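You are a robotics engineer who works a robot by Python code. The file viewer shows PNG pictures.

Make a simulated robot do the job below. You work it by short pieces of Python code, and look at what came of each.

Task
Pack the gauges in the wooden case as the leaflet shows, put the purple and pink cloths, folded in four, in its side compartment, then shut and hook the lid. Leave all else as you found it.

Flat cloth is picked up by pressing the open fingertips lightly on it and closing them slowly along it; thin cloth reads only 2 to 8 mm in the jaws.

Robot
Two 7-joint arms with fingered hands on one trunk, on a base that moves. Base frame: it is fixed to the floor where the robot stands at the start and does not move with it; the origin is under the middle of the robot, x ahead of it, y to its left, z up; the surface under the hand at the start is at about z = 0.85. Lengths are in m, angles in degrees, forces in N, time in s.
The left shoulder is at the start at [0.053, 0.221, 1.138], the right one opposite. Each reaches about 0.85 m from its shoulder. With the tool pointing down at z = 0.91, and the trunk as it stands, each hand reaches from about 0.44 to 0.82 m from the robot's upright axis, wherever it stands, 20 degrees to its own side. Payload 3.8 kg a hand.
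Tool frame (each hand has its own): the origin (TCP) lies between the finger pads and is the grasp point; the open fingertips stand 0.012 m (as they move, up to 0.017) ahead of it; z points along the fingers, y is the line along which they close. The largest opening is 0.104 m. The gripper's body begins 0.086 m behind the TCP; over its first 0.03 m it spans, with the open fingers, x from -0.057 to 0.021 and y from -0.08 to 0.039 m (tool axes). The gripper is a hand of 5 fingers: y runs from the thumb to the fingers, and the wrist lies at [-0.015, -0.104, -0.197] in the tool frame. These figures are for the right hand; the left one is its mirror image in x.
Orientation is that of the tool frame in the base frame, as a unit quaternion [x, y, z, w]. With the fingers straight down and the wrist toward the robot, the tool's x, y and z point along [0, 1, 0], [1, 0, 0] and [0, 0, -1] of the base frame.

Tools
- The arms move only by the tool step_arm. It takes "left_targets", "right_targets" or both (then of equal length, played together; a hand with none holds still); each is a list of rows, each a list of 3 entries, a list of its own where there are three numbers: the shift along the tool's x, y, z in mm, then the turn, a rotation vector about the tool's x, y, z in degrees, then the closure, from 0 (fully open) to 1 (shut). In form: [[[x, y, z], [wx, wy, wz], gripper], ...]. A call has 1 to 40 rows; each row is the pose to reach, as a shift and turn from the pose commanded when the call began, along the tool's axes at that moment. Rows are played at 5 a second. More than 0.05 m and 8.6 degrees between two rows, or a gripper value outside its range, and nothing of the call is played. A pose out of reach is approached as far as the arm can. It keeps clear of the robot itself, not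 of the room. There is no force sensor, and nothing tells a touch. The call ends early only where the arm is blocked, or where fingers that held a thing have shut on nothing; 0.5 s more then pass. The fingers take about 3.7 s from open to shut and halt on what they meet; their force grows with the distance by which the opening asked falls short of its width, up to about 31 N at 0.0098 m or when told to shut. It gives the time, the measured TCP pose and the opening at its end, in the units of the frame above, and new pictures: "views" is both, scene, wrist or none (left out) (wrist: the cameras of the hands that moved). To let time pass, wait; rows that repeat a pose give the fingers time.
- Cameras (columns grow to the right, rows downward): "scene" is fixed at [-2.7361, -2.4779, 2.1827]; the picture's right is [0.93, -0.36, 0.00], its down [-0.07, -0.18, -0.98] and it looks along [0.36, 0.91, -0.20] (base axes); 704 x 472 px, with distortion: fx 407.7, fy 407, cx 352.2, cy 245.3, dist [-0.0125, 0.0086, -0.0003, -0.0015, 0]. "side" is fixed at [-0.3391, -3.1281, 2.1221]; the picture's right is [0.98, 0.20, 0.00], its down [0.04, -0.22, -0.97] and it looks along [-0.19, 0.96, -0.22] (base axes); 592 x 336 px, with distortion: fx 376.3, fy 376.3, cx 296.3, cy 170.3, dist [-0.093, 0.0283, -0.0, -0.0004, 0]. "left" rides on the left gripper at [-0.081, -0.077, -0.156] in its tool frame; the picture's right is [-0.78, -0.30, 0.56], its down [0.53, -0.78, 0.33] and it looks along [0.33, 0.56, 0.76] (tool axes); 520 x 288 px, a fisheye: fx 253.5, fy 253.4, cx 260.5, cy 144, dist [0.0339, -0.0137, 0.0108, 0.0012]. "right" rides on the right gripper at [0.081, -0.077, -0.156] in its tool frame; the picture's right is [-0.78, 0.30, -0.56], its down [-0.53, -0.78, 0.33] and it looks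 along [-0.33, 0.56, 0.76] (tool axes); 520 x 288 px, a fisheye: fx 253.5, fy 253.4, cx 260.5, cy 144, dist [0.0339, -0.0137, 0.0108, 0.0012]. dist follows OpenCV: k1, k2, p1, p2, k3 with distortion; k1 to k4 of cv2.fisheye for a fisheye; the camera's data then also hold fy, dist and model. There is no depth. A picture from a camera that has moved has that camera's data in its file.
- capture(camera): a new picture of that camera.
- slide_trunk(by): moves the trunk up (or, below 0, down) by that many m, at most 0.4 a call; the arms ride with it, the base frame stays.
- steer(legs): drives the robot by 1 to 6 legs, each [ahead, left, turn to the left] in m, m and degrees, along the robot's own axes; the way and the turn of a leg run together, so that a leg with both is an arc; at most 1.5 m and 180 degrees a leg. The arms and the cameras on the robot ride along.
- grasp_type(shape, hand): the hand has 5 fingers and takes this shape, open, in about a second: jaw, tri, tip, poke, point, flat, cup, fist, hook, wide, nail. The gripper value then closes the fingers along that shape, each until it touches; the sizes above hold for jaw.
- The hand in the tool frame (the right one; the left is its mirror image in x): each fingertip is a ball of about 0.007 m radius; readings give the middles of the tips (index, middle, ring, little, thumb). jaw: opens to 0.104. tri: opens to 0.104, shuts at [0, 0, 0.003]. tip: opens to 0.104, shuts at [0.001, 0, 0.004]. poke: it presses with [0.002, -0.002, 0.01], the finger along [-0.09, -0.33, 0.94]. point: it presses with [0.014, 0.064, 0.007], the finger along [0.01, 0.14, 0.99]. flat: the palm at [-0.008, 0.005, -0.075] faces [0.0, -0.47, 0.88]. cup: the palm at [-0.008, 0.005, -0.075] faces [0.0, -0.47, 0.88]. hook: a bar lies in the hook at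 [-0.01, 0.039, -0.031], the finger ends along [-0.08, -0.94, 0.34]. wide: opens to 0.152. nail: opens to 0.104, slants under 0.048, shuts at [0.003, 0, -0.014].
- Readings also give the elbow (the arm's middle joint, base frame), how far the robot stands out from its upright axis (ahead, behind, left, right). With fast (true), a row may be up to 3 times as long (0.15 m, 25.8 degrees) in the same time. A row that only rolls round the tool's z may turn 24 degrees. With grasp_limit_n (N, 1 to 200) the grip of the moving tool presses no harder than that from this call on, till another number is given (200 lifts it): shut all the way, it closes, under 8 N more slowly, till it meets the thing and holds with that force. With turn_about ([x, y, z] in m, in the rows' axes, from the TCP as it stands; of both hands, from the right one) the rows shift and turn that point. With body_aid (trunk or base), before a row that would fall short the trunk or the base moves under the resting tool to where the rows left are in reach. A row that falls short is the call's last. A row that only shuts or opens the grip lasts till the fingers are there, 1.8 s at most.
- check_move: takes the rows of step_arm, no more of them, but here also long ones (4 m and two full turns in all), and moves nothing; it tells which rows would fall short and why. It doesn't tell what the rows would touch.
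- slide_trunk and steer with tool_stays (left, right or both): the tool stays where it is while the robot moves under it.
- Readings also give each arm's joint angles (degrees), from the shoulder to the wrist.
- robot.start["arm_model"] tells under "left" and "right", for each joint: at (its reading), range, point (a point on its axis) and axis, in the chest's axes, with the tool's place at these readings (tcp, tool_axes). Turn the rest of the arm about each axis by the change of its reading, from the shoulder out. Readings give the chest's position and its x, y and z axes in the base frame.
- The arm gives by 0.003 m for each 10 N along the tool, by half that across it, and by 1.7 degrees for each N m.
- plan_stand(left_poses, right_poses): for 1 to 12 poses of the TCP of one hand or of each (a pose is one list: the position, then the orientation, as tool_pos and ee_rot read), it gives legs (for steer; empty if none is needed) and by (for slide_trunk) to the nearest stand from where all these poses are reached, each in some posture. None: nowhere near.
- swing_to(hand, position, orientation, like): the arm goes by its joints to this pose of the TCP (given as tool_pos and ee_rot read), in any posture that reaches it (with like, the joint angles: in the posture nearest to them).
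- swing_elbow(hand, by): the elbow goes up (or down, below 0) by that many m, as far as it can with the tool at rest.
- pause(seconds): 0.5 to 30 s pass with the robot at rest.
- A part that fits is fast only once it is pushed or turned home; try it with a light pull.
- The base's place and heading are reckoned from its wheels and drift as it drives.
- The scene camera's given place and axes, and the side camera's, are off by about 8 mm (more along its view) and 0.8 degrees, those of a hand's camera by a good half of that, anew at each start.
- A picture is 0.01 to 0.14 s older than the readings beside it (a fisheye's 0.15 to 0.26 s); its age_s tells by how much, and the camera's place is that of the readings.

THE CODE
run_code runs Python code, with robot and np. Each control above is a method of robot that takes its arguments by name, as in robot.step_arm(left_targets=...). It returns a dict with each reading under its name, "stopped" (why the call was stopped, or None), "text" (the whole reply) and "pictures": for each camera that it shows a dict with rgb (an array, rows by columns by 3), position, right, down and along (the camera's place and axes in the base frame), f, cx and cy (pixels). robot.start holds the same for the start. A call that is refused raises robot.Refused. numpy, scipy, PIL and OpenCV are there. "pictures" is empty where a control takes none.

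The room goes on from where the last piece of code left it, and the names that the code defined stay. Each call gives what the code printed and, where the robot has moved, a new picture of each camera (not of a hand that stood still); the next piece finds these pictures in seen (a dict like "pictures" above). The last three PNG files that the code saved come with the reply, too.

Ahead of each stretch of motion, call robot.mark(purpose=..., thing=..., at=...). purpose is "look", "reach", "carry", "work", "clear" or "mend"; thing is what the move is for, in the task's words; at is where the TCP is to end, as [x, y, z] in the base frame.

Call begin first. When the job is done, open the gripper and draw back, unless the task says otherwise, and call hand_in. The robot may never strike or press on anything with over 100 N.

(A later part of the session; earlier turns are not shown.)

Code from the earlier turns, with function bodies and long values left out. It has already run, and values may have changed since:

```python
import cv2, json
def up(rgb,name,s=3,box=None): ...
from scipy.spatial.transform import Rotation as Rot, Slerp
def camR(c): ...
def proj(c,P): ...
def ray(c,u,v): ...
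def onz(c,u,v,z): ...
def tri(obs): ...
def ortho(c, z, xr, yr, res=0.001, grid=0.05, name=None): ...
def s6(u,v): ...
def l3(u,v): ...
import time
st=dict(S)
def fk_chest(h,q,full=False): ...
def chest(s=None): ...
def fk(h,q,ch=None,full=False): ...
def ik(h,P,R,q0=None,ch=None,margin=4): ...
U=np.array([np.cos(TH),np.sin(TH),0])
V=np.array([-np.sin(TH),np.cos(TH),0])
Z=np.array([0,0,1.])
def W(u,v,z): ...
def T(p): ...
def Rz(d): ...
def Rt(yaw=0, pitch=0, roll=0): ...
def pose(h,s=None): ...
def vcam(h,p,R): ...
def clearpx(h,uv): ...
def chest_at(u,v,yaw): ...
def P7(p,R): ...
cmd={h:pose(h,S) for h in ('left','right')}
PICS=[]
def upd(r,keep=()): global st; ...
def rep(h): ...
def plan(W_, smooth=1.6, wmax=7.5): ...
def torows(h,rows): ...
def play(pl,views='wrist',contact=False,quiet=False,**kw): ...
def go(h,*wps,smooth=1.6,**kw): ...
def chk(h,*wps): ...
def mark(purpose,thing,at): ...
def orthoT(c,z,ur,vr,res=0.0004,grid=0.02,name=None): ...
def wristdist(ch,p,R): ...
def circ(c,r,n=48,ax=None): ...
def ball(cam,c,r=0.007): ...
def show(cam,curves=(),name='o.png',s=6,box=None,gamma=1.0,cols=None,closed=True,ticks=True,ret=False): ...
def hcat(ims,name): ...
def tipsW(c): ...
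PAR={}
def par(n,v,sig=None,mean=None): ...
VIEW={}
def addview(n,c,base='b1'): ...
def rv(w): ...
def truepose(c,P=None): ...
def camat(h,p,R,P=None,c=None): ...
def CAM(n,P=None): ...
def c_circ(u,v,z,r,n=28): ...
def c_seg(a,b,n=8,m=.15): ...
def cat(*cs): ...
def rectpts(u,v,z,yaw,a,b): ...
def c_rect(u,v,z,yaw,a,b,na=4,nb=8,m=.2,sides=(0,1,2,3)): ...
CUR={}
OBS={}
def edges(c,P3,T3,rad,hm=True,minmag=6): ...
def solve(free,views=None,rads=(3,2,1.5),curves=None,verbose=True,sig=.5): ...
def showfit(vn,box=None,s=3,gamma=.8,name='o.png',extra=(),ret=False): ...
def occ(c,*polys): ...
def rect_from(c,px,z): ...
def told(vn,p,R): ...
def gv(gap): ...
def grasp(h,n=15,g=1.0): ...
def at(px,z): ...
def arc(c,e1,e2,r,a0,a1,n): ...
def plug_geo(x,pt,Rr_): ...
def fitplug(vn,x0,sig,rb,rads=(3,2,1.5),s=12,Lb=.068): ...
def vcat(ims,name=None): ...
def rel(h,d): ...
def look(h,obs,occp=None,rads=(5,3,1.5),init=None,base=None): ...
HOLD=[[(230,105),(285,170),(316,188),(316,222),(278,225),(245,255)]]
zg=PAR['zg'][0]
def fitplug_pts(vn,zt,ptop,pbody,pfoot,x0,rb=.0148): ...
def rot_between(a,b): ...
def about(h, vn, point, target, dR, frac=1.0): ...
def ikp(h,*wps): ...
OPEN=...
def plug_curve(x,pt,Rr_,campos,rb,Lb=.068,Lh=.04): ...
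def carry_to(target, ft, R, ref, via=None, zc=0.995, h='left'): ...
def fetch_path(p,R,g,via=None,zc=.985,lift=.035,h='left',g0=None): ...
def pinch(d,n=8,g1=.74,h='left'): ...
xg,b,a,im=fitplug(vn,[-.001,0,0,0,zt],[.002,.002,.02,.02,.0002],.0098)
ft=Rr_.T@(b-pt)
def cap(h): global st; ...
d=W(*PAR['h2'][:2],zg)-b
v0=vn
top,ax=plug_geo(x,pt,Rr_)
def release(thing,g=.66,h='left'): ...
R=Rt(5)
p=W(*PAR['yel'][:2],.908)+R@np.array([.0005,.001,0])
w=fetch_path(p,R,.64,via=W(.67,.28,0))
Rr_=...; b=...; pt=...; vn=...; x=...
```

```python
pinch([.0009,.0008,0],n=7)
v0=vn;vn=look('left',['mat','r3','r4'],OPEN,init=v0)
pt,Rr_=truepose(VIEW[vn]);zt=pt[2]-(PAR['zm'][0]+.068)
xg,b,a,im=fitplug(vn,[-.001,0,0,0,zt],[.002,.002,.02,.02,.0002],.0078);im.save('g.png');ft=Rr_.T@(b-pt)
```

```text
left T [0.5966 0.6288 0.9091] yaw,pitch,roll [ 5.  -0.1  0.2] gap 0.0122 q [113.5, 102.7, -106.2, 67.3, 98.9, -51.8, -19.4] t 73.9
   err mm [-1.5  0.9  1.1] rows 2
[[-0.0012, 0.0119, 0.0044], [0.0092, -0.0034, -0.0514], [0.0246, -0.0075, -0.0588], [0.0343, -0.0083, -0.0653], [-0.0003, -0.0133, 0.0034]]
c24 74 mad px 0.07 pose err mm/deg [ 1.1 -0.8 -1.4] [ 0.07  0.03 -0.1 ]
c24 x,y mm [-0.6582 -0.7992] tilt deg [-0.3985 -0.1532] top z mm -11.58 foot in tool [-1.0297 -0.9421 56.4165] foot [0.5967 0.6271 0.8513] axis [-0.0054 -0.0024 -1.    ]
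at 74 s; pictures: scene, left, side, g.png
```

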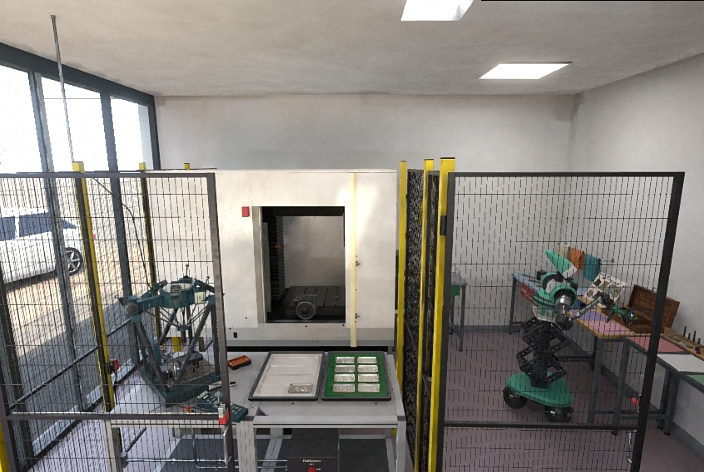

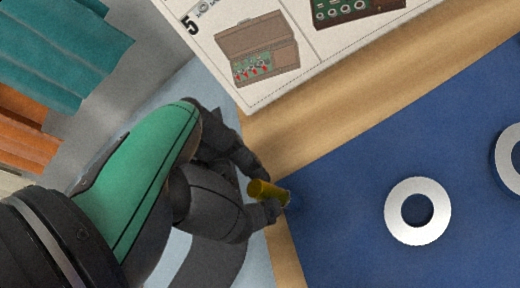

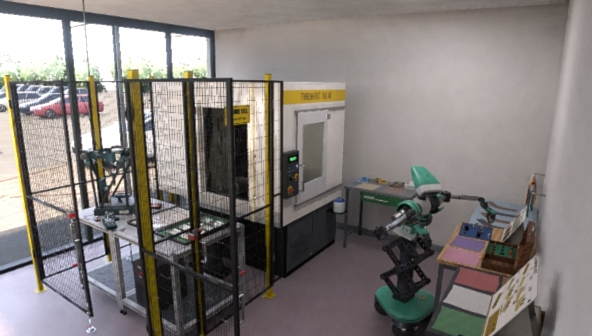

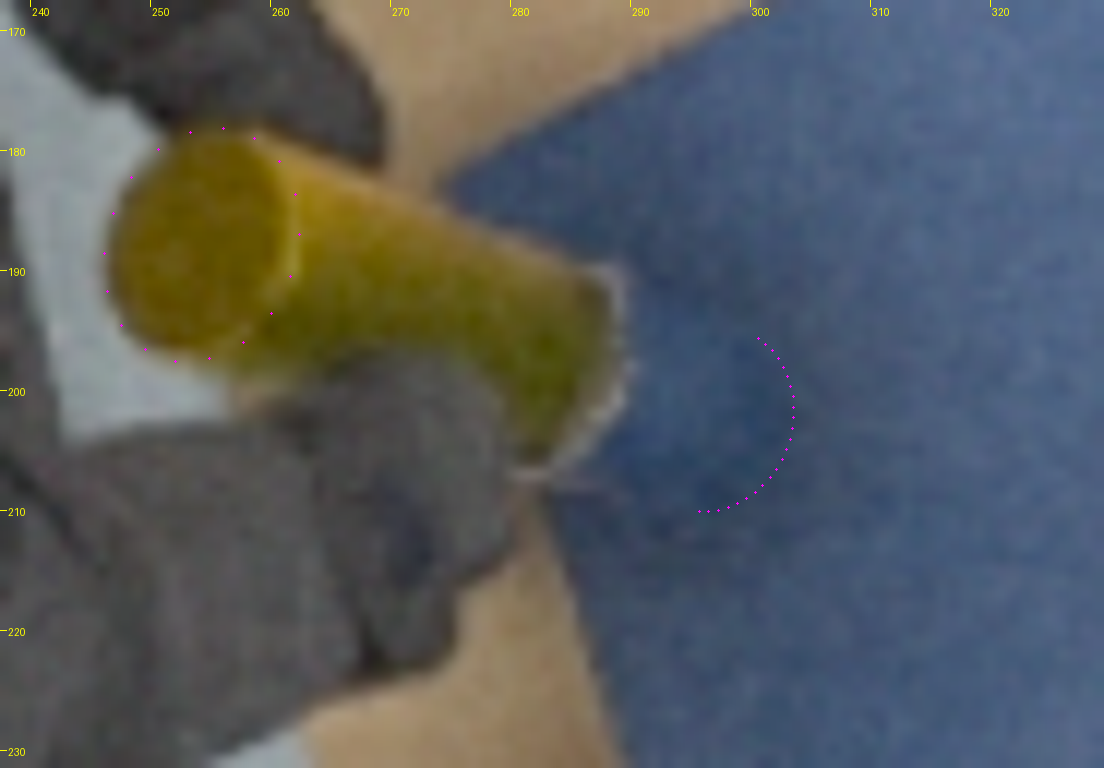

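```python
p,e=tri([(CAM('c8'),*l3(96,497)),(CAM('c21'),15,85),(CAM('c17'),1,122)]);print('lid TL',T(p),e)
p,e=tri([(CAM('c7'),*l3(820,305)),(CAM('L'),*l3(876,98))]);print('lid BL',T(p),e)
p,e=tri([(CAM('c8'),*l3(1448,104)),(CAM('c14'),455,62)]);print('lid BR',T(p),e)
p,e=tri([(CAM('c7'),*l3(399,92)),(CAM('c1'),*l3(1479,47))]);print('leaf TR',T(p),e)
p,e=tri([(CAM('c7'),*l3(833,320)),(CAM('c8'),*l3(538,700))]);print('case BL',T(p),e)
hcat([show(CAM(v_),[],s=3,box=(0,0,300,288),gamma=.7,ret=True) for v_ in ('c21','c22')],'a.png')
```

```text
lid TL [0.9009 0.2039 1.1151] [array([ 0.6, -0.5]), array([-1.1, -0.4]), array([0.1, 0.9])]
lid BL [0.8348 0.1872 0.9274] [array([ 0.2, -0.3]), array([-0.2,  0.2])]
lid BR [ 0.8486 -0.2752  0.9005] [array([0.3, 0.5]), array([-0.1, -0.5])]
leaf TR [0.8614 0.2318 1.1115] [array([-1. , -0.9]), array([0.2, 1. ])]
case BL [0.8499 0.1937 0.8971] [array([-0.1, -0.1]), array([0.1, 0.1])]
at 74 s; pictures: a.png
```

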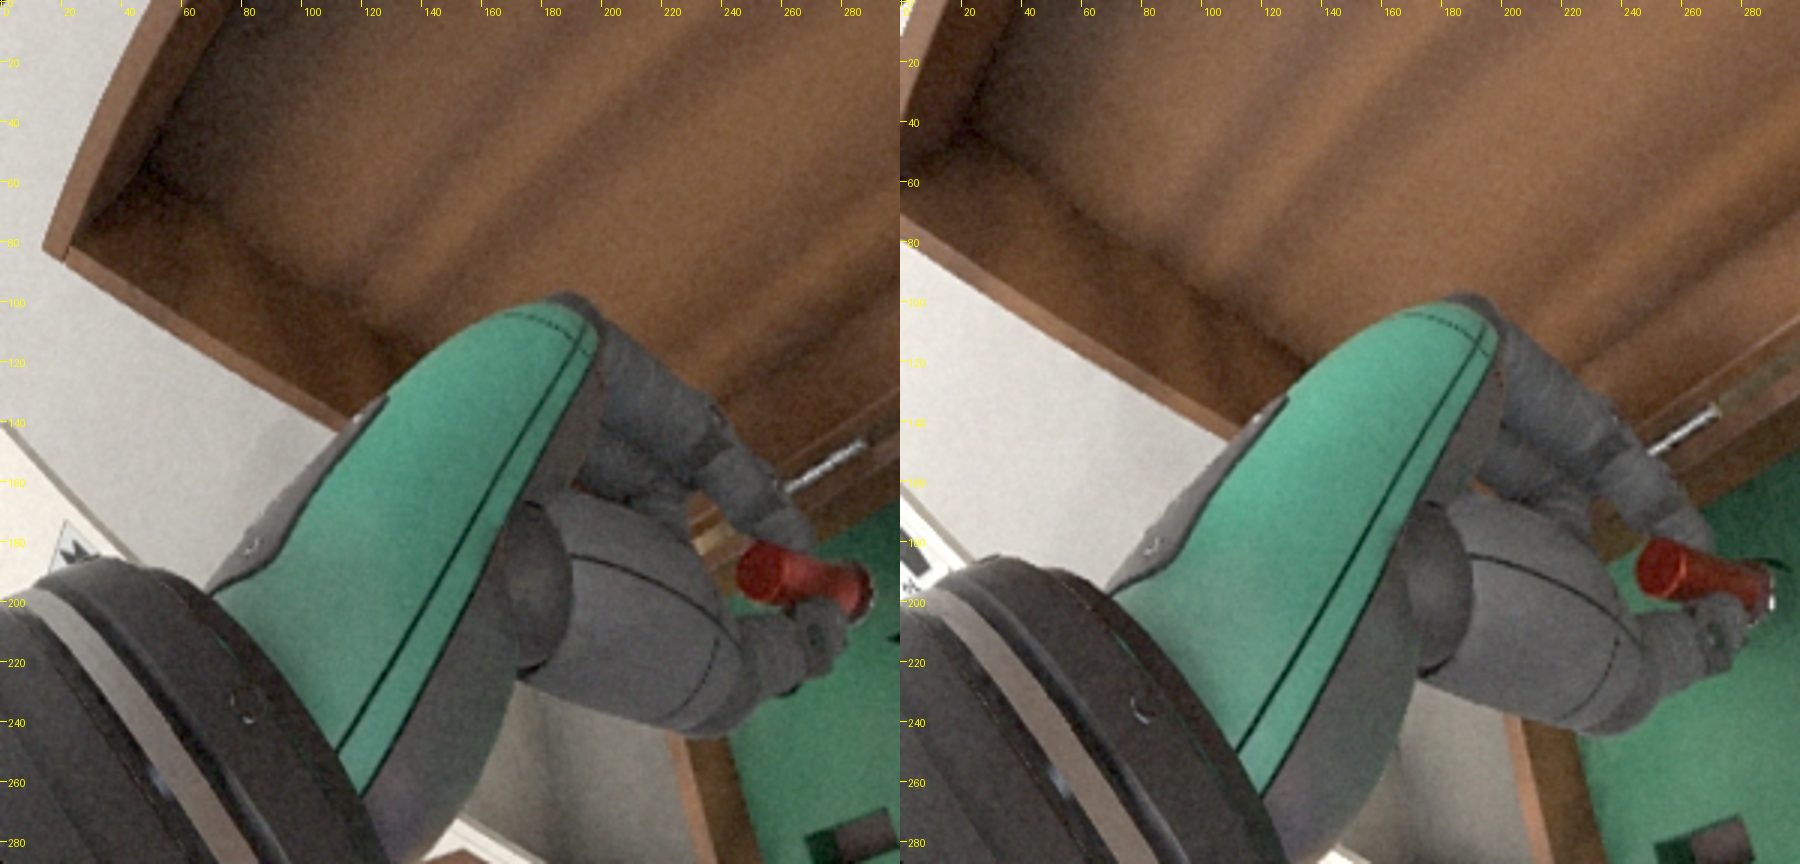

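```python
w=carry_to(W(*PAR['h1'][:2],zg+.008),ft,Rt(0),'c17',via=W(.68,.16,0))
if ikp('left',*w)<1:
    mark('carry','yellow plug gauge',w[-1][0]-Z*.028)
    go('left',*w,contact=True)
    vn=look('left',['s1','s2','k1','k2','p2','p3','orgIn'],HOLD,init='c17');print(st['left_fingertips'])
    x,b,a,im=fitplug(vn,xg,[.0015,.0015,.03,.03,.0003],.0078)
    print('offset',T(W(*PAR['h1'][:2],zg)-b)*1000)
    hcat([im,show(CAM(vn),[circ(W(*PAR['h1'][:2],zg),PAR['h1'][2])],s=12,box=(250,168,320,232),gamma=.6,ret=True)],'g.png')
```

```text
rows 24 worst 0.0 q [102.  47. -97.  66.  71. -57.  41.]
left T [0.8072 0.1608 0.938 ] yaw,pitch,roll [ 0.3 -0.   0. ] gap 0.0122 q [102.1, 47.1, -96.9, 66.8, 70.1, -57.5, 42.1] t 79.0
   err mm [-0.9  0.3 -0.1] rows 24
c25 142 mad px 0.19 pose err mm/deg [ 0.8 -0.3  1.4] [-0.1   0.18 -0.04]
[[-0.0012, 0.0119, 0.0044], [0.0093, -0.0025, -0.0572], [0.0253, -0.0052, -0.0656], [0.0372, -0.0061, -0.0713], [-0.0003, -0.0133, 0.0034]]
c25 x,y mm [-1.027  -0.9016] tilt deg [-0.1739 -0.6086] top z mm -11.57 foot in tool [-1.1892 -1.4691 56.4225] foot [0.8064 0.1591 0.883 ] axis [-0.0129 -0.0058 -0.9999]
offset [ 0.7619 -0.2877 -9.2395]
at 79 s; pictures: scene, left, side, g.png
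```

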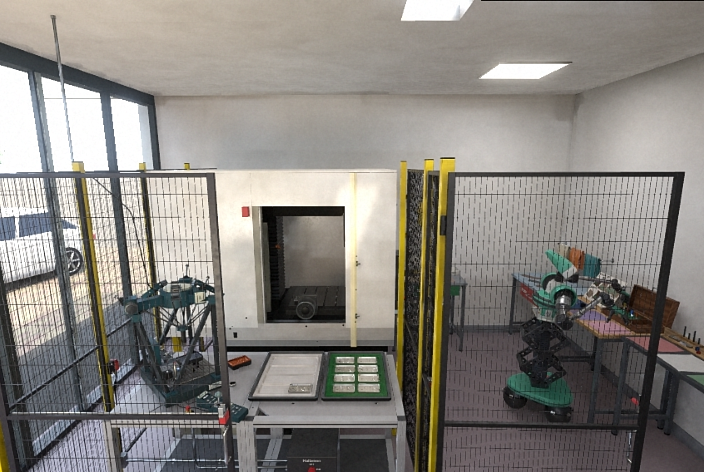

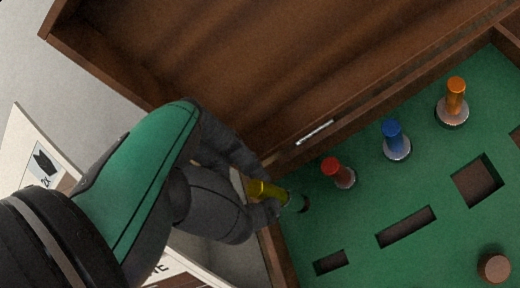

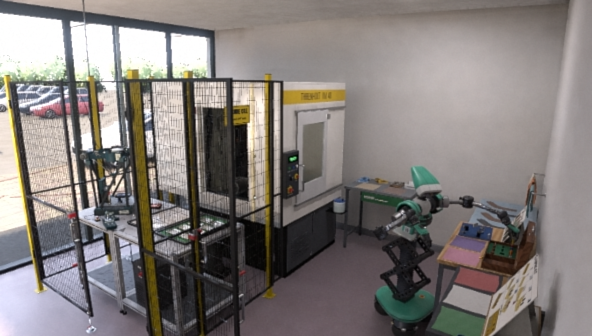

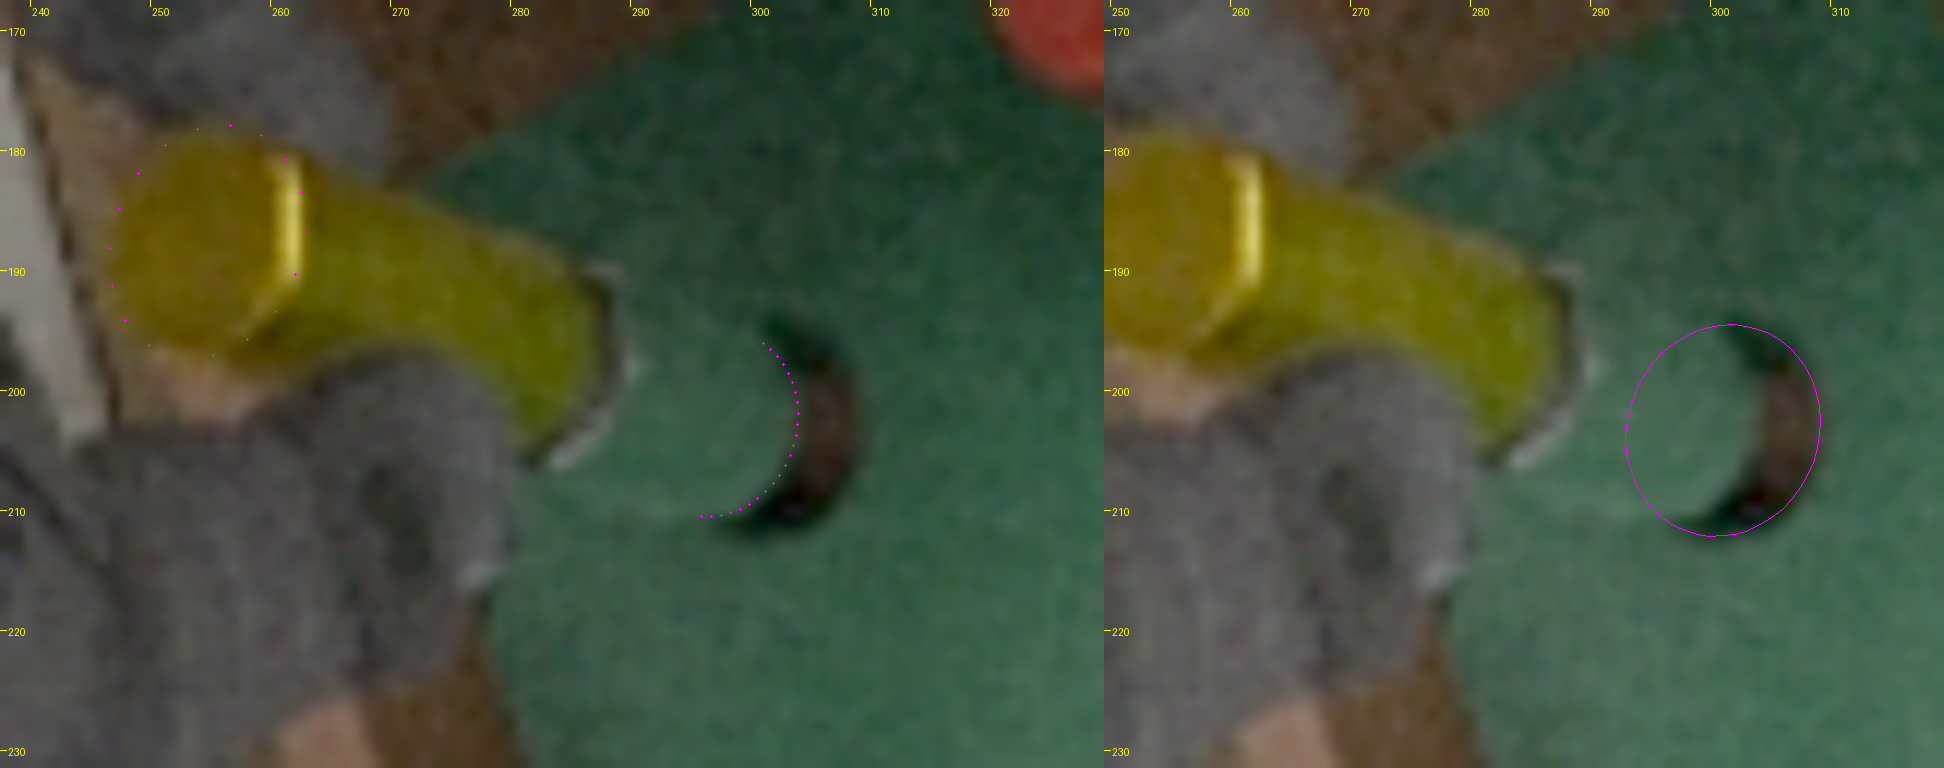

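```python
d=W(*PAR['h1'][:2],zg)-b
go('left',(rel('left',d+Z*.004),None,None,.004),(rel('left',d-Z*.018),None,None,.005),contact=True)
v0=vn;vn=look('left',['s1','s2','k1','p3','orgIn'],HOLD,init=v0);print(st['left_fingertips'])
pt,Rr_=truepose(VIEW[vn]);top,ax=plug_geo(x,pt,Rr_);print(T(top+ax*.068))
show(CAM(vn),[circ(W(*PAR['h1'][:2],zg),PAR['h1'][2]),circ(top,.0072),circ(top+ax*.04,.0078)],s=12,box=(235,160,325,232),gamma=.6,name='g.png')
```

```text
left T [0.8079 0.1601 0.9103] yaw,pitch,roll [ 0.3  0.1 -0.1] gap 0.0122 q [99.3, 46.7, -97.1, 66.2, 68.6, -54.8, 43.3] t 80.9
   err mm [-1.  -0.1 -0.6] rows 8
c26 123 mad px 0.21 pose err mm/deg [1.6 0.2 1.3] [ 0.01  0.19 -0.07]
[[-0.0012, 0.0119, 0.0044], [0.0093, -0.0025, -0.0572], [0.0253, -0.0052, -0.0656], [0.0372, -0.0061, -0.0713], [-0.0003, -0.0133, 0.0034]]
[0.8079 0.1589 0.8552]
at 81 s; pictures: scene, left, side, g.png
```

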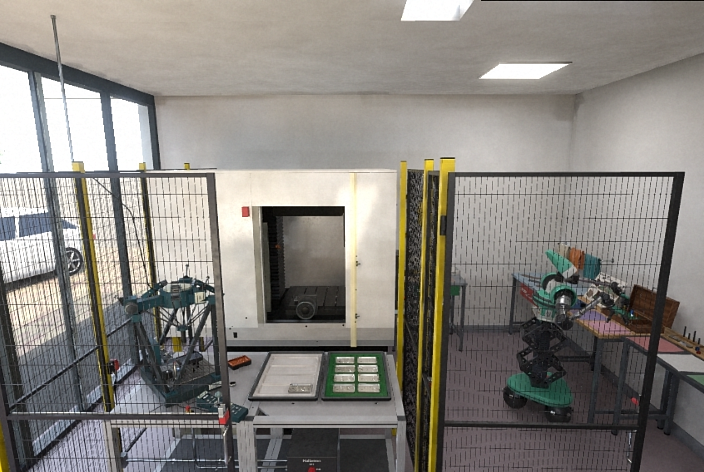

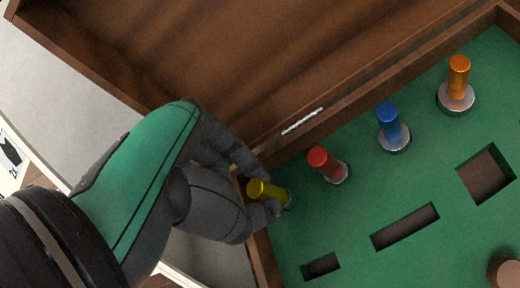

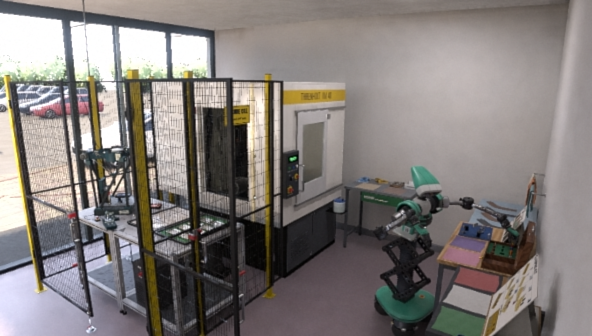

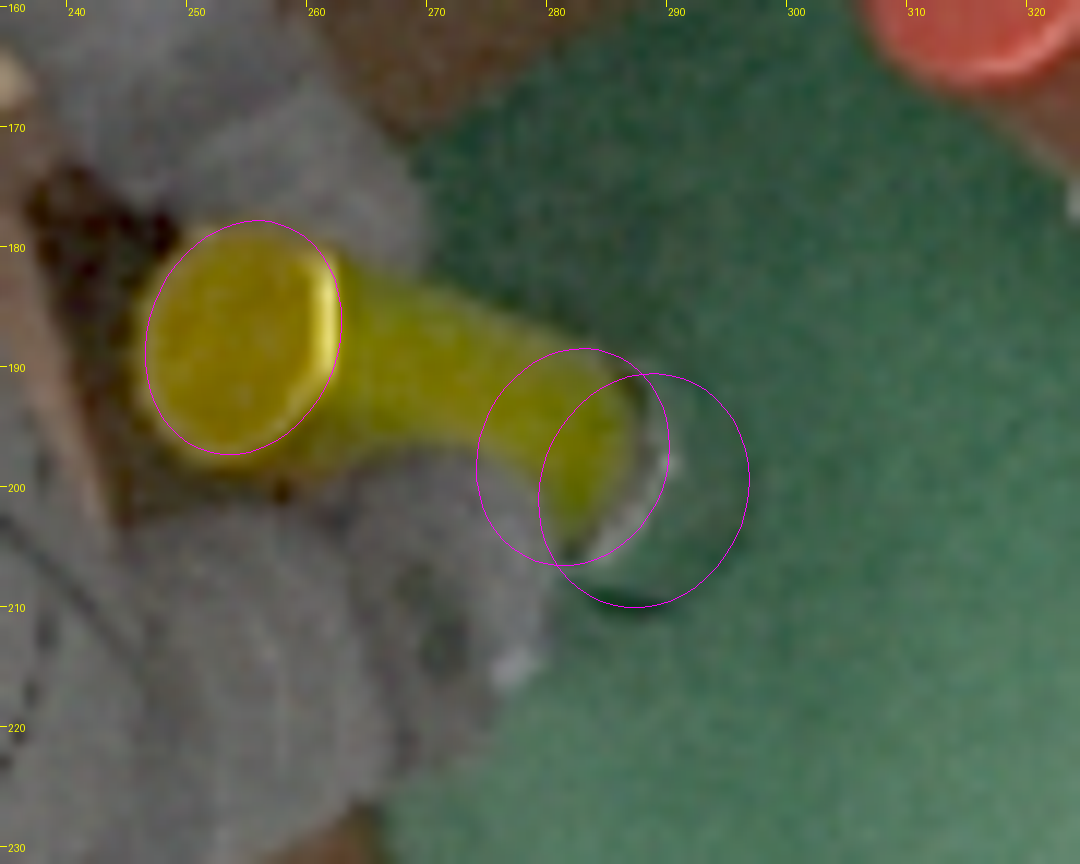

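```python
release('yellow plug gauge')
s=PAR['sL'];R=Rt(np.degrees(s[2]));p=W(*s[:2],PAR['zm'][0]+s[5]-.004)+R@np.array([.0005,.001,0])
w=fetch_path(p,R,.64,via=W(.68,.17,0),zc=.975)
if ikp('left',*w)<1:
    mark('reach','long slip gauge',p)
    go('left',*w,contact=True)
    vn=look('left',['mat','r1','r2','r3','r4','sS'],OPEN);print(st['left_fingertips'])
    OBS[vn].append('sL');showfit(vn,(180,0,520,288),5)
```

```text
rows 22 worst 0.0 q [ 117.  118. -106.   77.  116.  -74.  -70.]
left T [0.4754 0.5805 0.888 ] yaw,pitch,roll [-39.3  -0.3   0.1] gap 0.0356 q [116.8, 118.1, -105.5, 77.0, 115.5, -74.1, -69.7] t 87.6
   err mm [-1.7  0.4  1.4] rows 22
c27 125 mad px 0.16 pose err mm/deg [ 0.8 -1.4 -2. ] [ 0.22  0.06 -0.23]
[[-0.0006, 0.0264, 0.0043], [0.0088, -0.0045, -0.0466], [0.0251, -0.0068, -0.0557], [0.0368, -0.0087, -0.0615], [0.0004, -0.0259, 0.0039]]
at 88 s; pictures: scene, left, side, o.png
```

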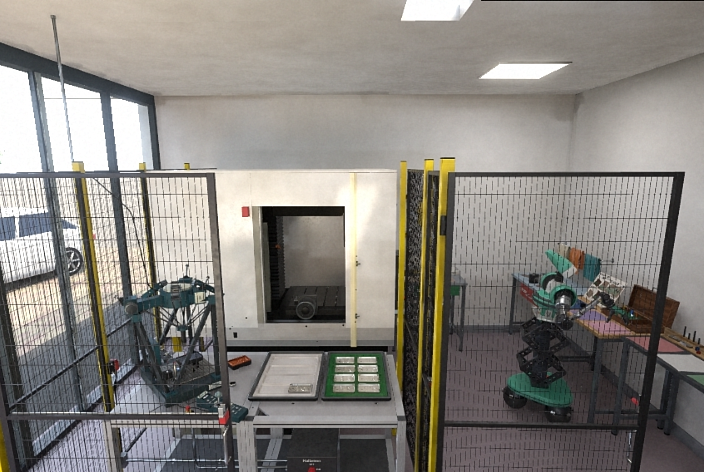

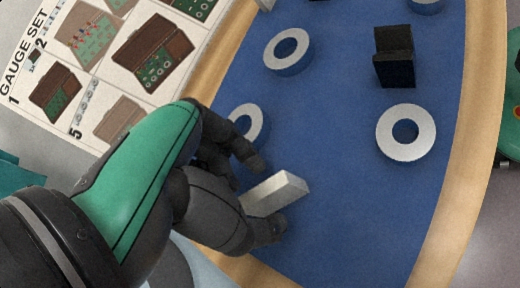

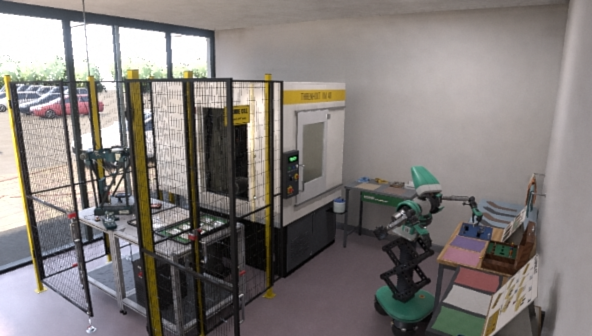

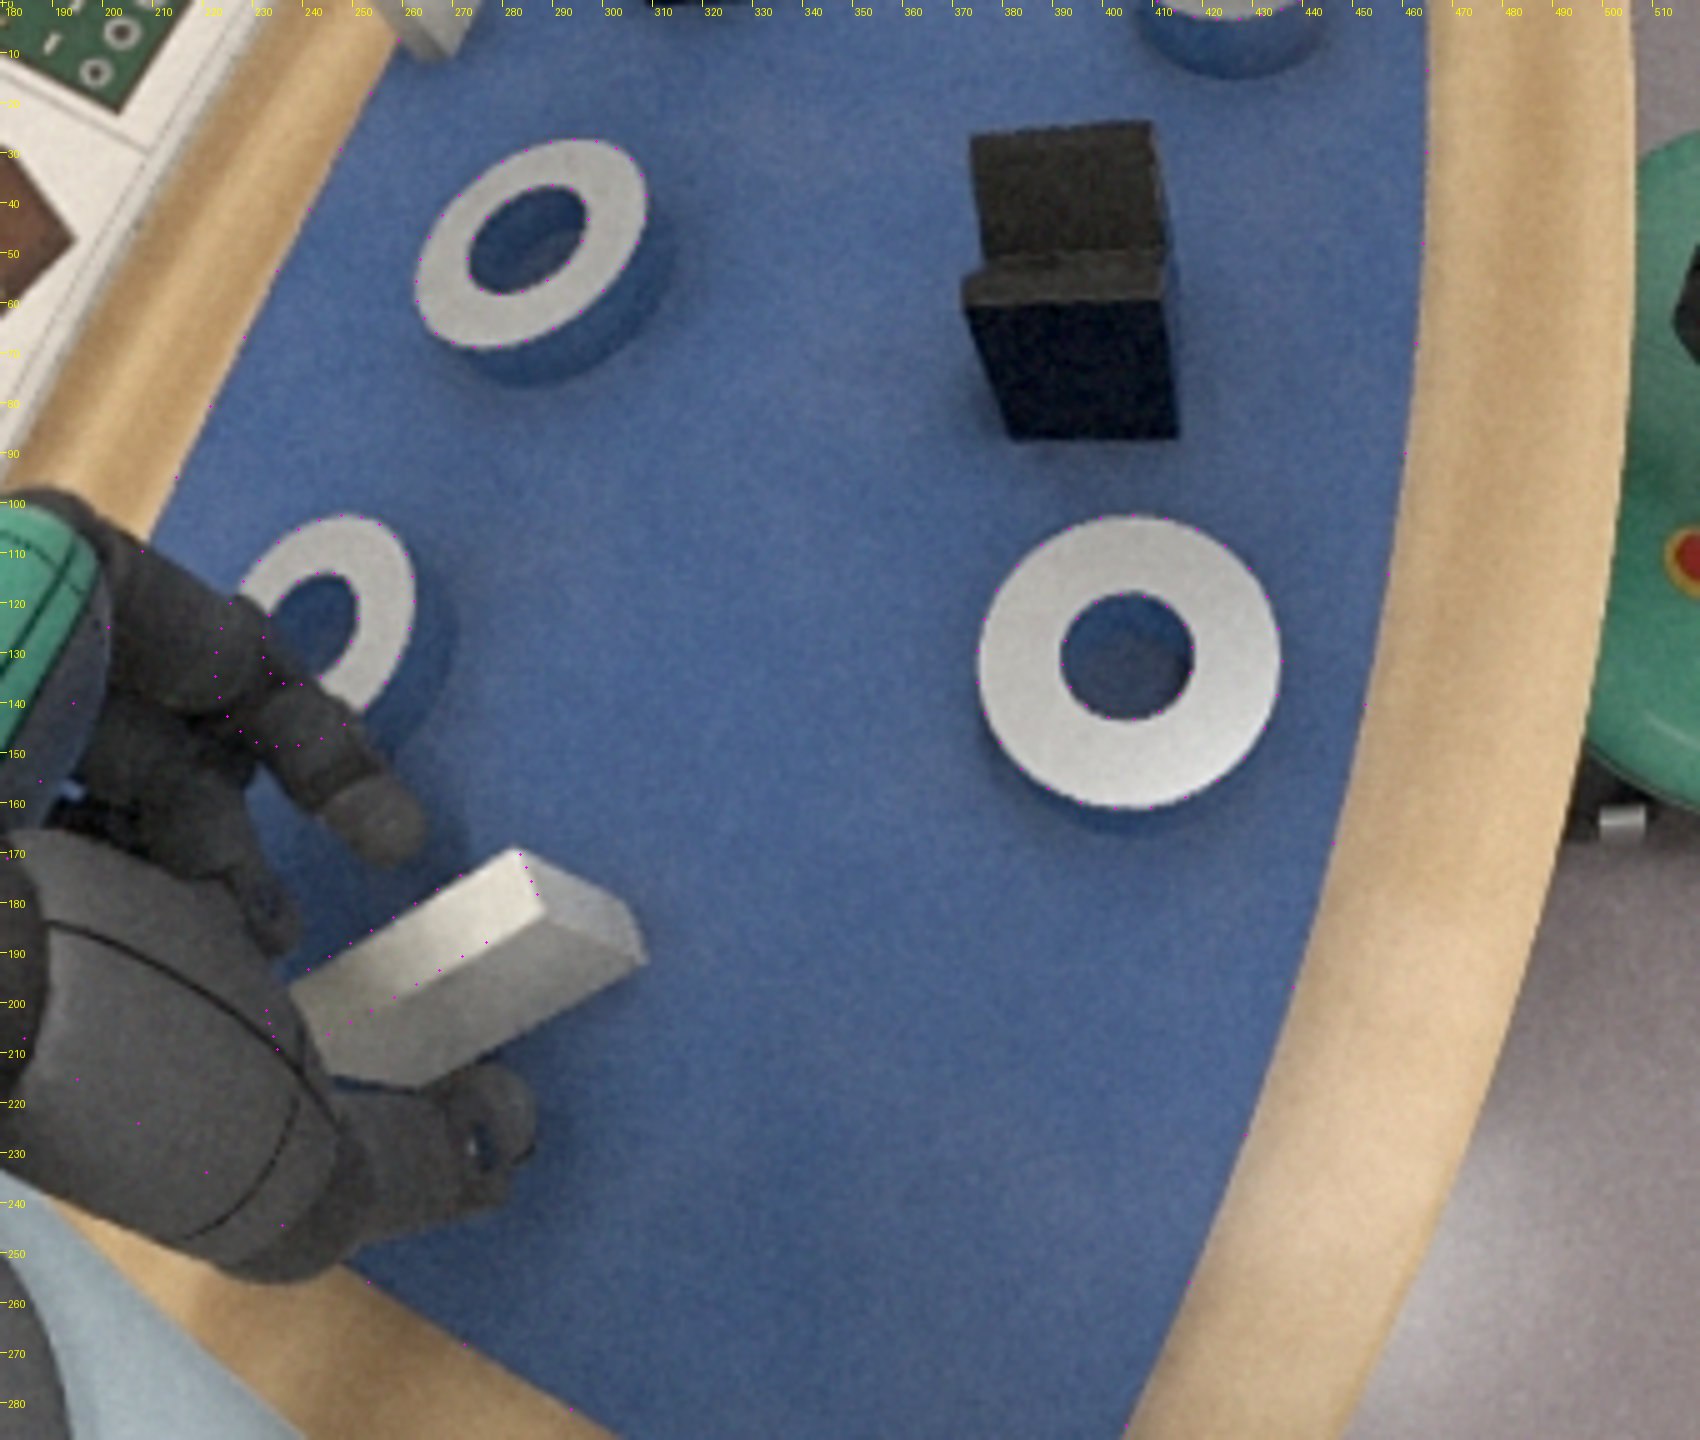

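```python
def box_curve(ctop,Rb,dims,campos,step=.003,m=.0025):
    # Rb columns: length, thickness, down
    b,a,h=dims;cs=[];half=np.array([b,a,h])/2;ce=ctop+Rb[:,2]*h/2;cl=Rb.T@(campos-ce)
    vis=lambda ax,sg: cl[ax]*sg>half[ax]+.004
    for ax in range(3):
        o=[i for i in range(3) if i!=ax]
        for s1 in (-1,1):
            for s2 in (-1,1):
                if vis(o[0],s1) or vis(o[1],s2):
                    q=np.zeros(3);q[o[0]]=s1*half[o[0]];q[o[1]]=s2*half[o[1]];e=np.zeros(3);e[ax]=half[ax]
                    cs.append(c_seg(ce+Rb@(q-e),ce+Rb@(q+e),8 if ax!=1 else 6,.15))
    return cat(*cs)
def fingermask(c,vn):
    m=np.zeros((288,520),np.uint8);cam=CAM(vn);pt,Rr_=truepose(c)
    ti,tt=np.array(c['tips'][0]),np.array(c['tips'][4])
    for q,r in [(tt,.0085),(tt+[0,-.006,-.008],.011),(tt+[0,-.012,-.018],.011),(tt+[0,-.018,-.032],.014),(tt+[0,-.02,-.045],.018),(ti,.008),(ti+[0,.008,-.008],.009)]:
        cv2.fillPoly(m,[proj(cam,ball(cam,pt+Rr_@q,r)).round().astype(np.int32)],1)
    return m
def fitbox(vn,x0,sig,dims,rads=(3,2,1.5),box=(225,150,335,240),s=10,curve=None):
    c=VIEW[vn];pt,Rr_=truepose(c);cp=CAM(vn)['position'];k='bx'+vn;curve=curve or box_curve
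    cp=cp.copy()
    par(k,x0,sig);CUR[k]=lambda P:curve(pt+Rr_@P[k][:3],Rr_@rv(P[k][3:]),dims,cp)
    old=OBS[vn];oc=c.get('occ');c['occ']=fingermask(c,vn);OBS[vn]=[k];solve([k],[vn],rads=rads,verbose=False)
    im=showfit(vn,box,s,gamma=.7,ret=True);OBS[vn]=old
    if oc is not None: c['occ']=oc
    x=PAR[k].copy();Rb=Rr_@rv(x[3:]);foot=pt+Rr_@x[:3]+Rb[:,2]*dims[2]
    print(vn,'top in tool mm',x[:3]*1000,'rot deg',np.degrees(x[3:]),'foot',T(foot),'down',T(Rb[:,2]),'yaw',round(np.degrees(np.arctan2(Rb[:,1]@V,Rb[:,1]@U)),2))
    return x,foot,Rb,im
def standbox(k,vn):
    cp=CAM(vn)['position'].copy();n=k+vn
    CUR[n]=lambda P:box_curve(W(*P[k][:2],P['zm'][0]+P[k][5]),Rt(np.degrees(P[k][2])),(P[k][4],P[k][3],P[k][5]),cp)
    OBS[vn]=[o for o in OBS[vn] if o!=k]+[n]
def intool(vn,k):
    pt,Rr_=truepose(VIEW[vn]);s=PAR[k]
    return np.r_[Rr_.T@(W(*s[:2],PAR['zm'][0]+s[5])-pt),Rot.from_matrix(Rr_.T@Rt(np.degrees(s[2]))).as_rotvec()]
VIEW['c27']['occ']=fingermask(VIEW['c27'],'c27')
for v_ in ('c27','c19','c20','c4','c5'): standbox('sL',v_)
solve(['sL','vc27'],['c27','c19','c20','c4','c5','c2','c3'],rads=(2,1.5),verbose=False);print(PAR['sL'],PAR['vc27'])
x=intool('c27','sL');print(x)
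pinch([x[0]+.0007,x[1]+.0007,x[2]+.0035],n=12)
vn=look('left',['mat','r2','r3','r4'],OPEN,init='c27');x=intool(vn,'sL');print(x)
s=PAR['sL'];dL=(s[4],s[3],s[5])
xg,b,Rb,im=fitbox(vn,x,[.002,.002,.0002,.02,.02,.05],dL);im.save('g.png')
```

```text
[ 0.4762  0.5807 -0.695   0.0115  0.0495  0.0385] [ 0.0002 -0.0017 -0.0018  0.0053  0.0012 -0.0042]
[ 0.0013 -0.0011 -0.0036 -0.011  -0.0031  0.0042]
left T [0.4764 0.5825 0.888 ] yaw,pitch,roll [-39.3  -0.3   0.1] gap 0.0068 q [116.9, 117.7, -105.5, 76.4, 115.7, -74.2, -70.0] t 89.7
   err mm [-1.7  0.6  1.3] rows 2
[[-0.0004, 0.01, 0.0035], [0.0086, -0.004, -0.0542], [0.0243, -0.0081, -0.0625], [0.0358, -0.0076, -0.0666], [0.0014, -0.0108, 0.0033]]
c28 123 mad px 0.13 pose err mm/deg [ 0.7 -1.7 -1.9] [ 0.18  0.07 -0.21]
[-0.0006 -0.0006 -0.0037 -0.0091 -0.0021  0.0047]
c28 top in tool mm [-0.6509 -1.0452 -3.7399] rot deg [1.547  0.6151 6.293 ] foot [0.4752 0.5822 0.8513] down [-0.0183  0.0336 -0.9993] yaw -45.84
at 90 s; pictures: scene, left, side, g.png
```

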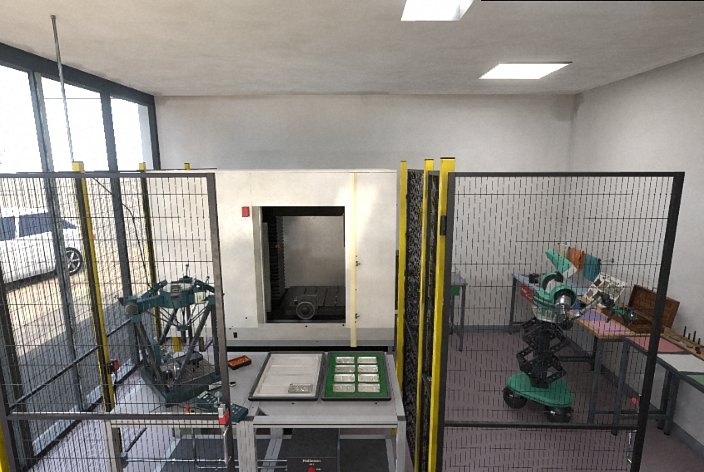

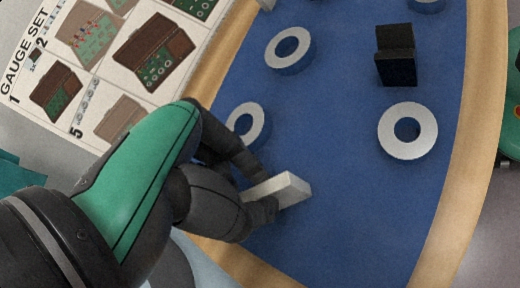

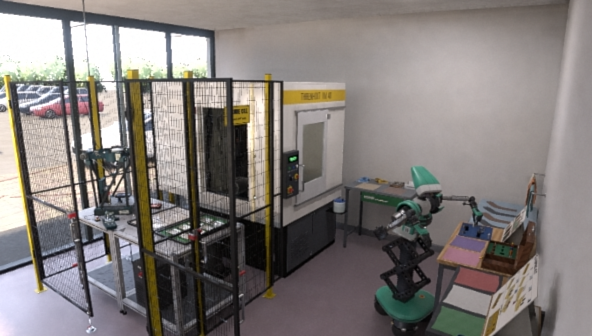

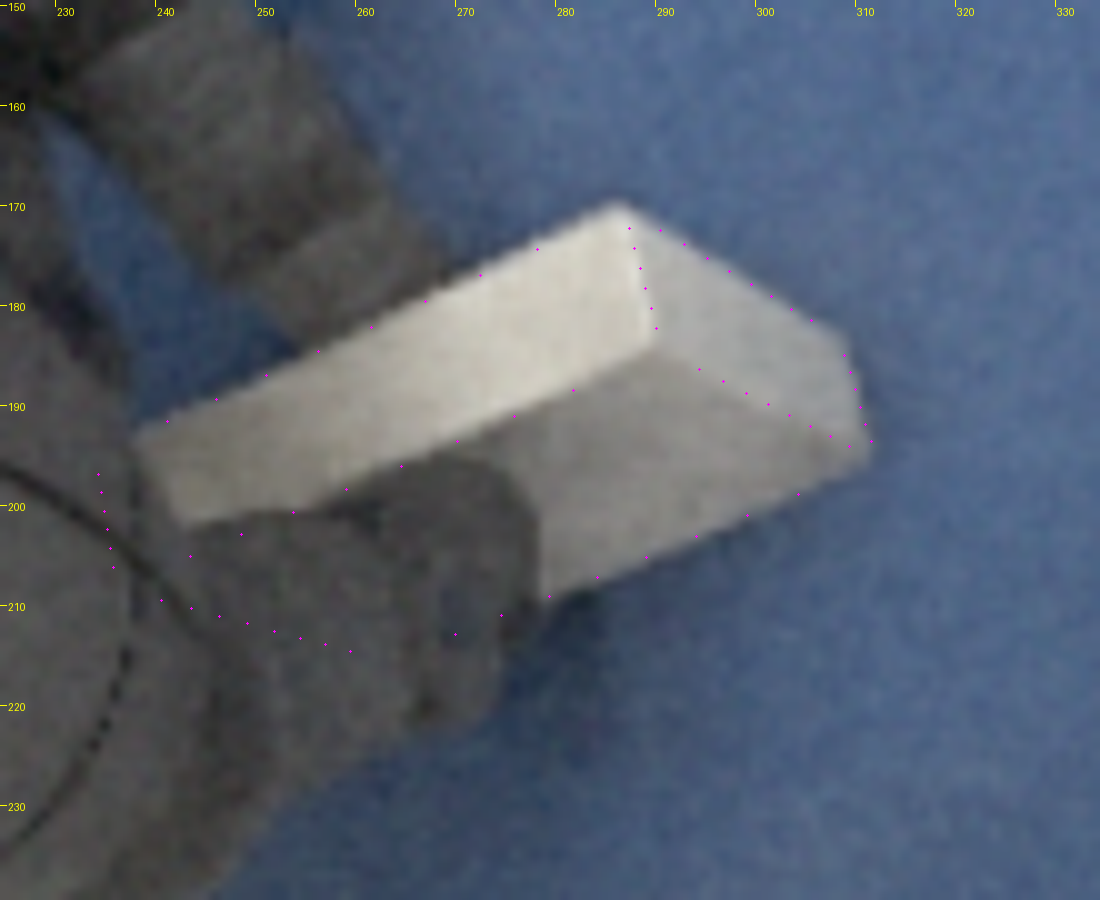

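```python
cy=np.degrees(PAR['cyaw'][0])
R=Rt(cy)@rv(xg[3:]*[.6,.6,1]).T;ft=xg[:3]+rv(xg[3:])[:,2]*dL[2]
w=carry_to(W(*PAR['s2'][:2],zg+.008),ft,R,'c17',via=W(.65,.22,0),zc=.975)
if ikp('left',*w)<1:
    mark('carry','long slip gauge',w[-1][0]-Z*.028)
    go('left',*w,contact=True)
    vn=look('left',['k1','k2','p2','p3','p4','orgIn','s1'],HOLD,init='c17');print(st['left_fingertips'])
    x,b,Rb,im=fitbox(vn,xg,[.002,.002,.0003,.03,.03,.05],dL)
    print('offset',T(W(*PAR['s2'][:2],zg)-b)*1000)
    hcat([im,show(CAM(vn),[np.array(rectpts(*PAR['s2'][:2],zg,PAR['cyaw'][0],*PAR['s2'][2:]))],s=10,box=(255,150,335,240),gamma=.6,ret=True)],'g.png')
```

```text
rows 24 worst 0.0 q [102.  47. -99.  85.  58. -66.  68.]
left T [0.7441 0.0845 0.9159] yaw,pitch,roll [ 5.4  0.9 -0.3] gap 0.0068 q [100.8, 46.7, -98.1, 85.1, 57.4, -65.8, 68.0] t 95.0
   err mm [-0.3  0.5 -0.6] rows 24
c29 141 mad px 0.14 pose err mm/deg [ 1.2 -0.5  1.6] [-0.17  0.05  0.06]
[[-0.0004, 0.01, 0.0035], [0.0081, -0.0022, -0.0587], [0.0247, -0.0051, -0.0649], [0.0379, -0.0066, -0.07], [0.0006, -0.0123, 0.0033]]
c29 top in tool mm [-0.7665 -1.3224 -3.7348] rot deg [ 1.1298 -0.2654  2.3433] foot [0.7439 0.0826 0.8827] down [-0.0024 -0.0125 -0.9999] yaw 3.11
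offset [-0.9324  0.1543 -8.9448]
at 95 s; pictures: scene, left, side, g.png
```

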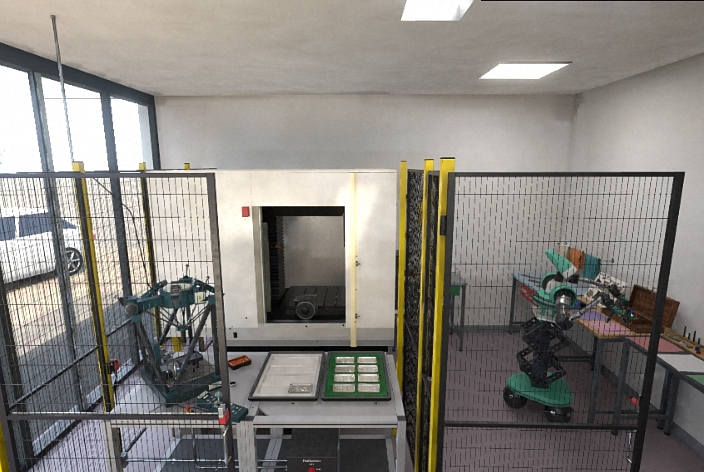

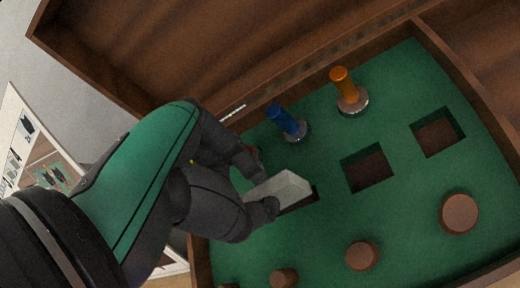

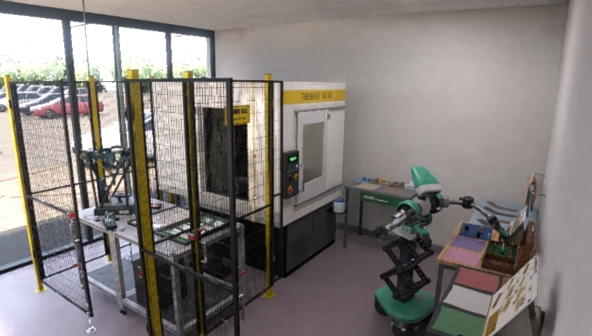

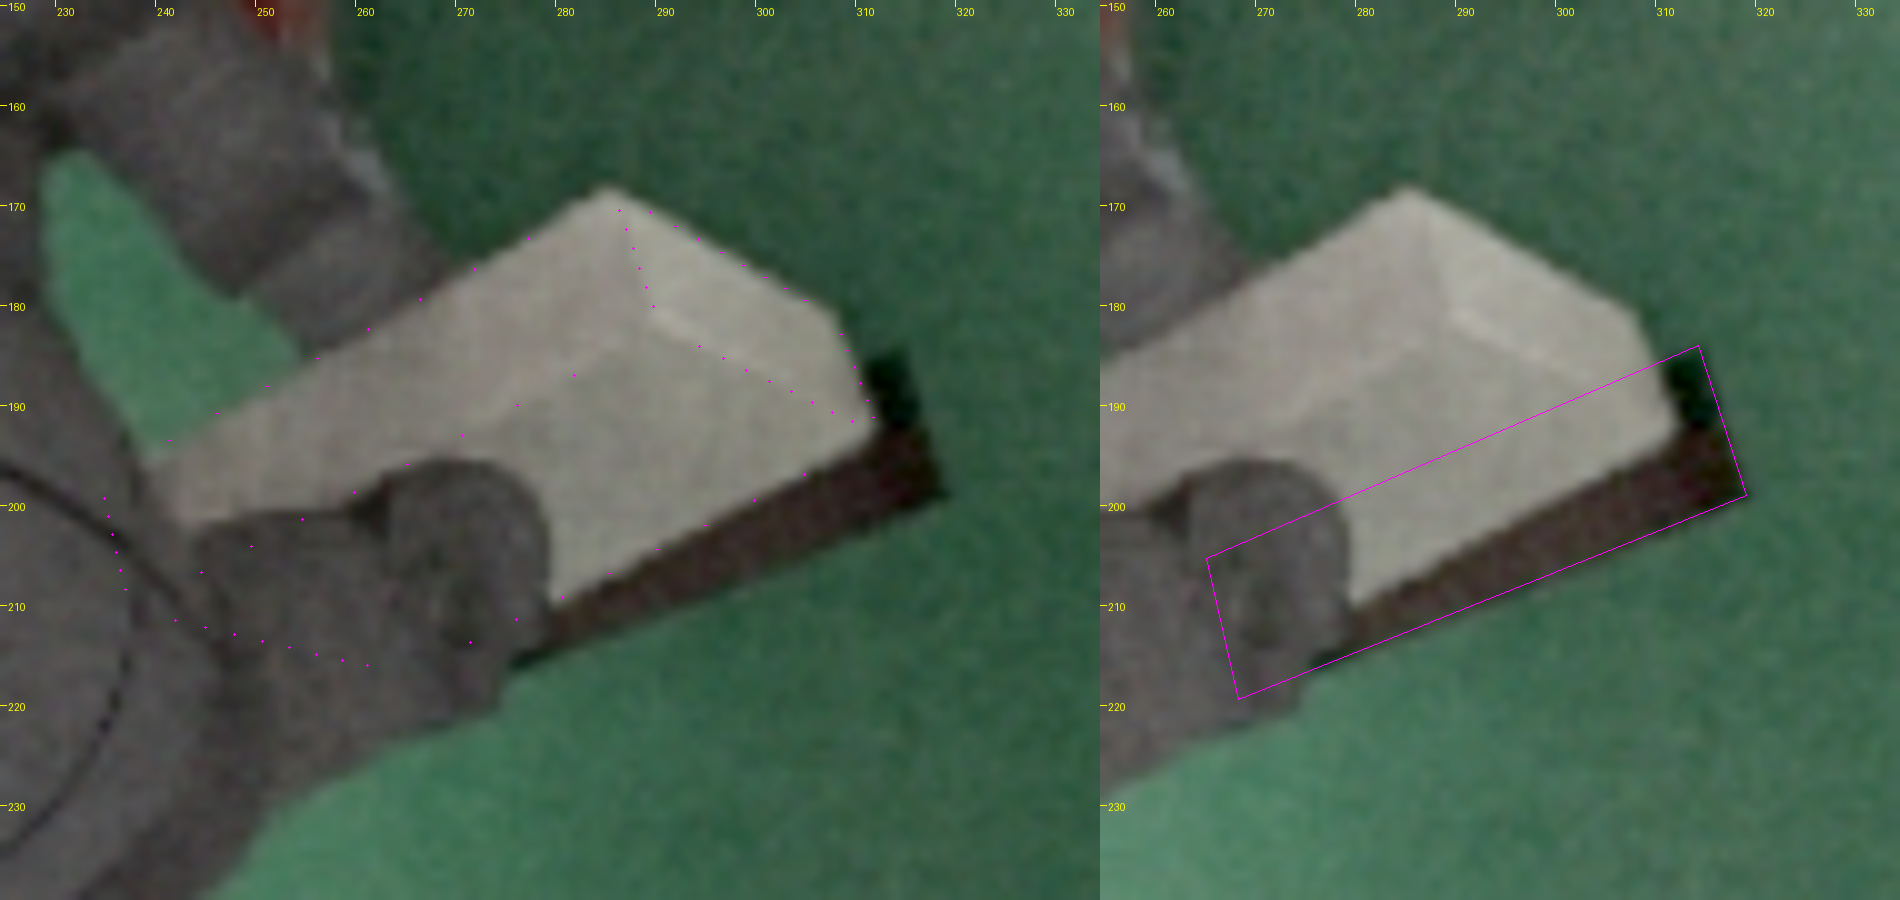

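```python
def align(vn,b,Rb,tgt,tiltk=.7,yaw=None):
    w=Rot.from_matrix(Rt(cy if yaw is None else yaw)@Rb.T).as_rotvec()*[tiltk,tiltk,1]
    return about('left',vn,b,tgt,rv(w))
go('left',(*align(vn,b,Rb,W(*PAR['s2'][:2],zg+.003)),None,.003),contact=True)
v0=vn;vn=look('left',['k1','k2','p2','p3','p4','orgIn'],HOLD,init=v0);print(st['left_fingertips'])
x,b,Rb,im=fitbox(vn,[*x[:2],xg[2],*x[3:]],[.002,.002,.0003,.03,.03,.05],dL)
print('offset',T(W(*PAR['s2'][:2],zg)-b)*1000)
hcat([im,show(CAM(vn),[np.array(rectpts(*PAR['s2'][:2],zg,PAR['cyaw'][0],*PAR['s2'][2:]))],s=10,box=(255,150,335,240),gamma=.6,ret=True)],'g.png')
```

```text
left T [0.7429 0.084  0.9097] yaw,pitch,roll [1.7 0.8 0.1] gap 0.0068 q [100.1, 47.4, -98.1, 85.5, 57.8, -63.5, 64.4] t 96.1
   err mm [-0.6  0.3 -0.8] rows 4
c30 139 mad px 0.12 pose err mm/deg [ 1.3 -0.1  0.6] [-0.03  0.03  0.09]
[[-0.0004, 0.01, 0.0035], [0.0081, -0.0022, -0.0587], [0.0247, -0.0051, -0.0649], [0.0379, -0.0066, -0.07], [0.0006, -0.0123, 0.0033]]
c30 top in tool mm [-0.6434 -1.591  -3.7426] rot deg [ 0.9289 -0.5138  1.6552] foot [0.7425 0.083  0.8755] down [-0.0025 -0.0071 -1.    ] yaw 0.15
offset [ 0.5005 -0.1882 -1.8015]
at 96 s; pictures: scene, left, side, g.png
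```

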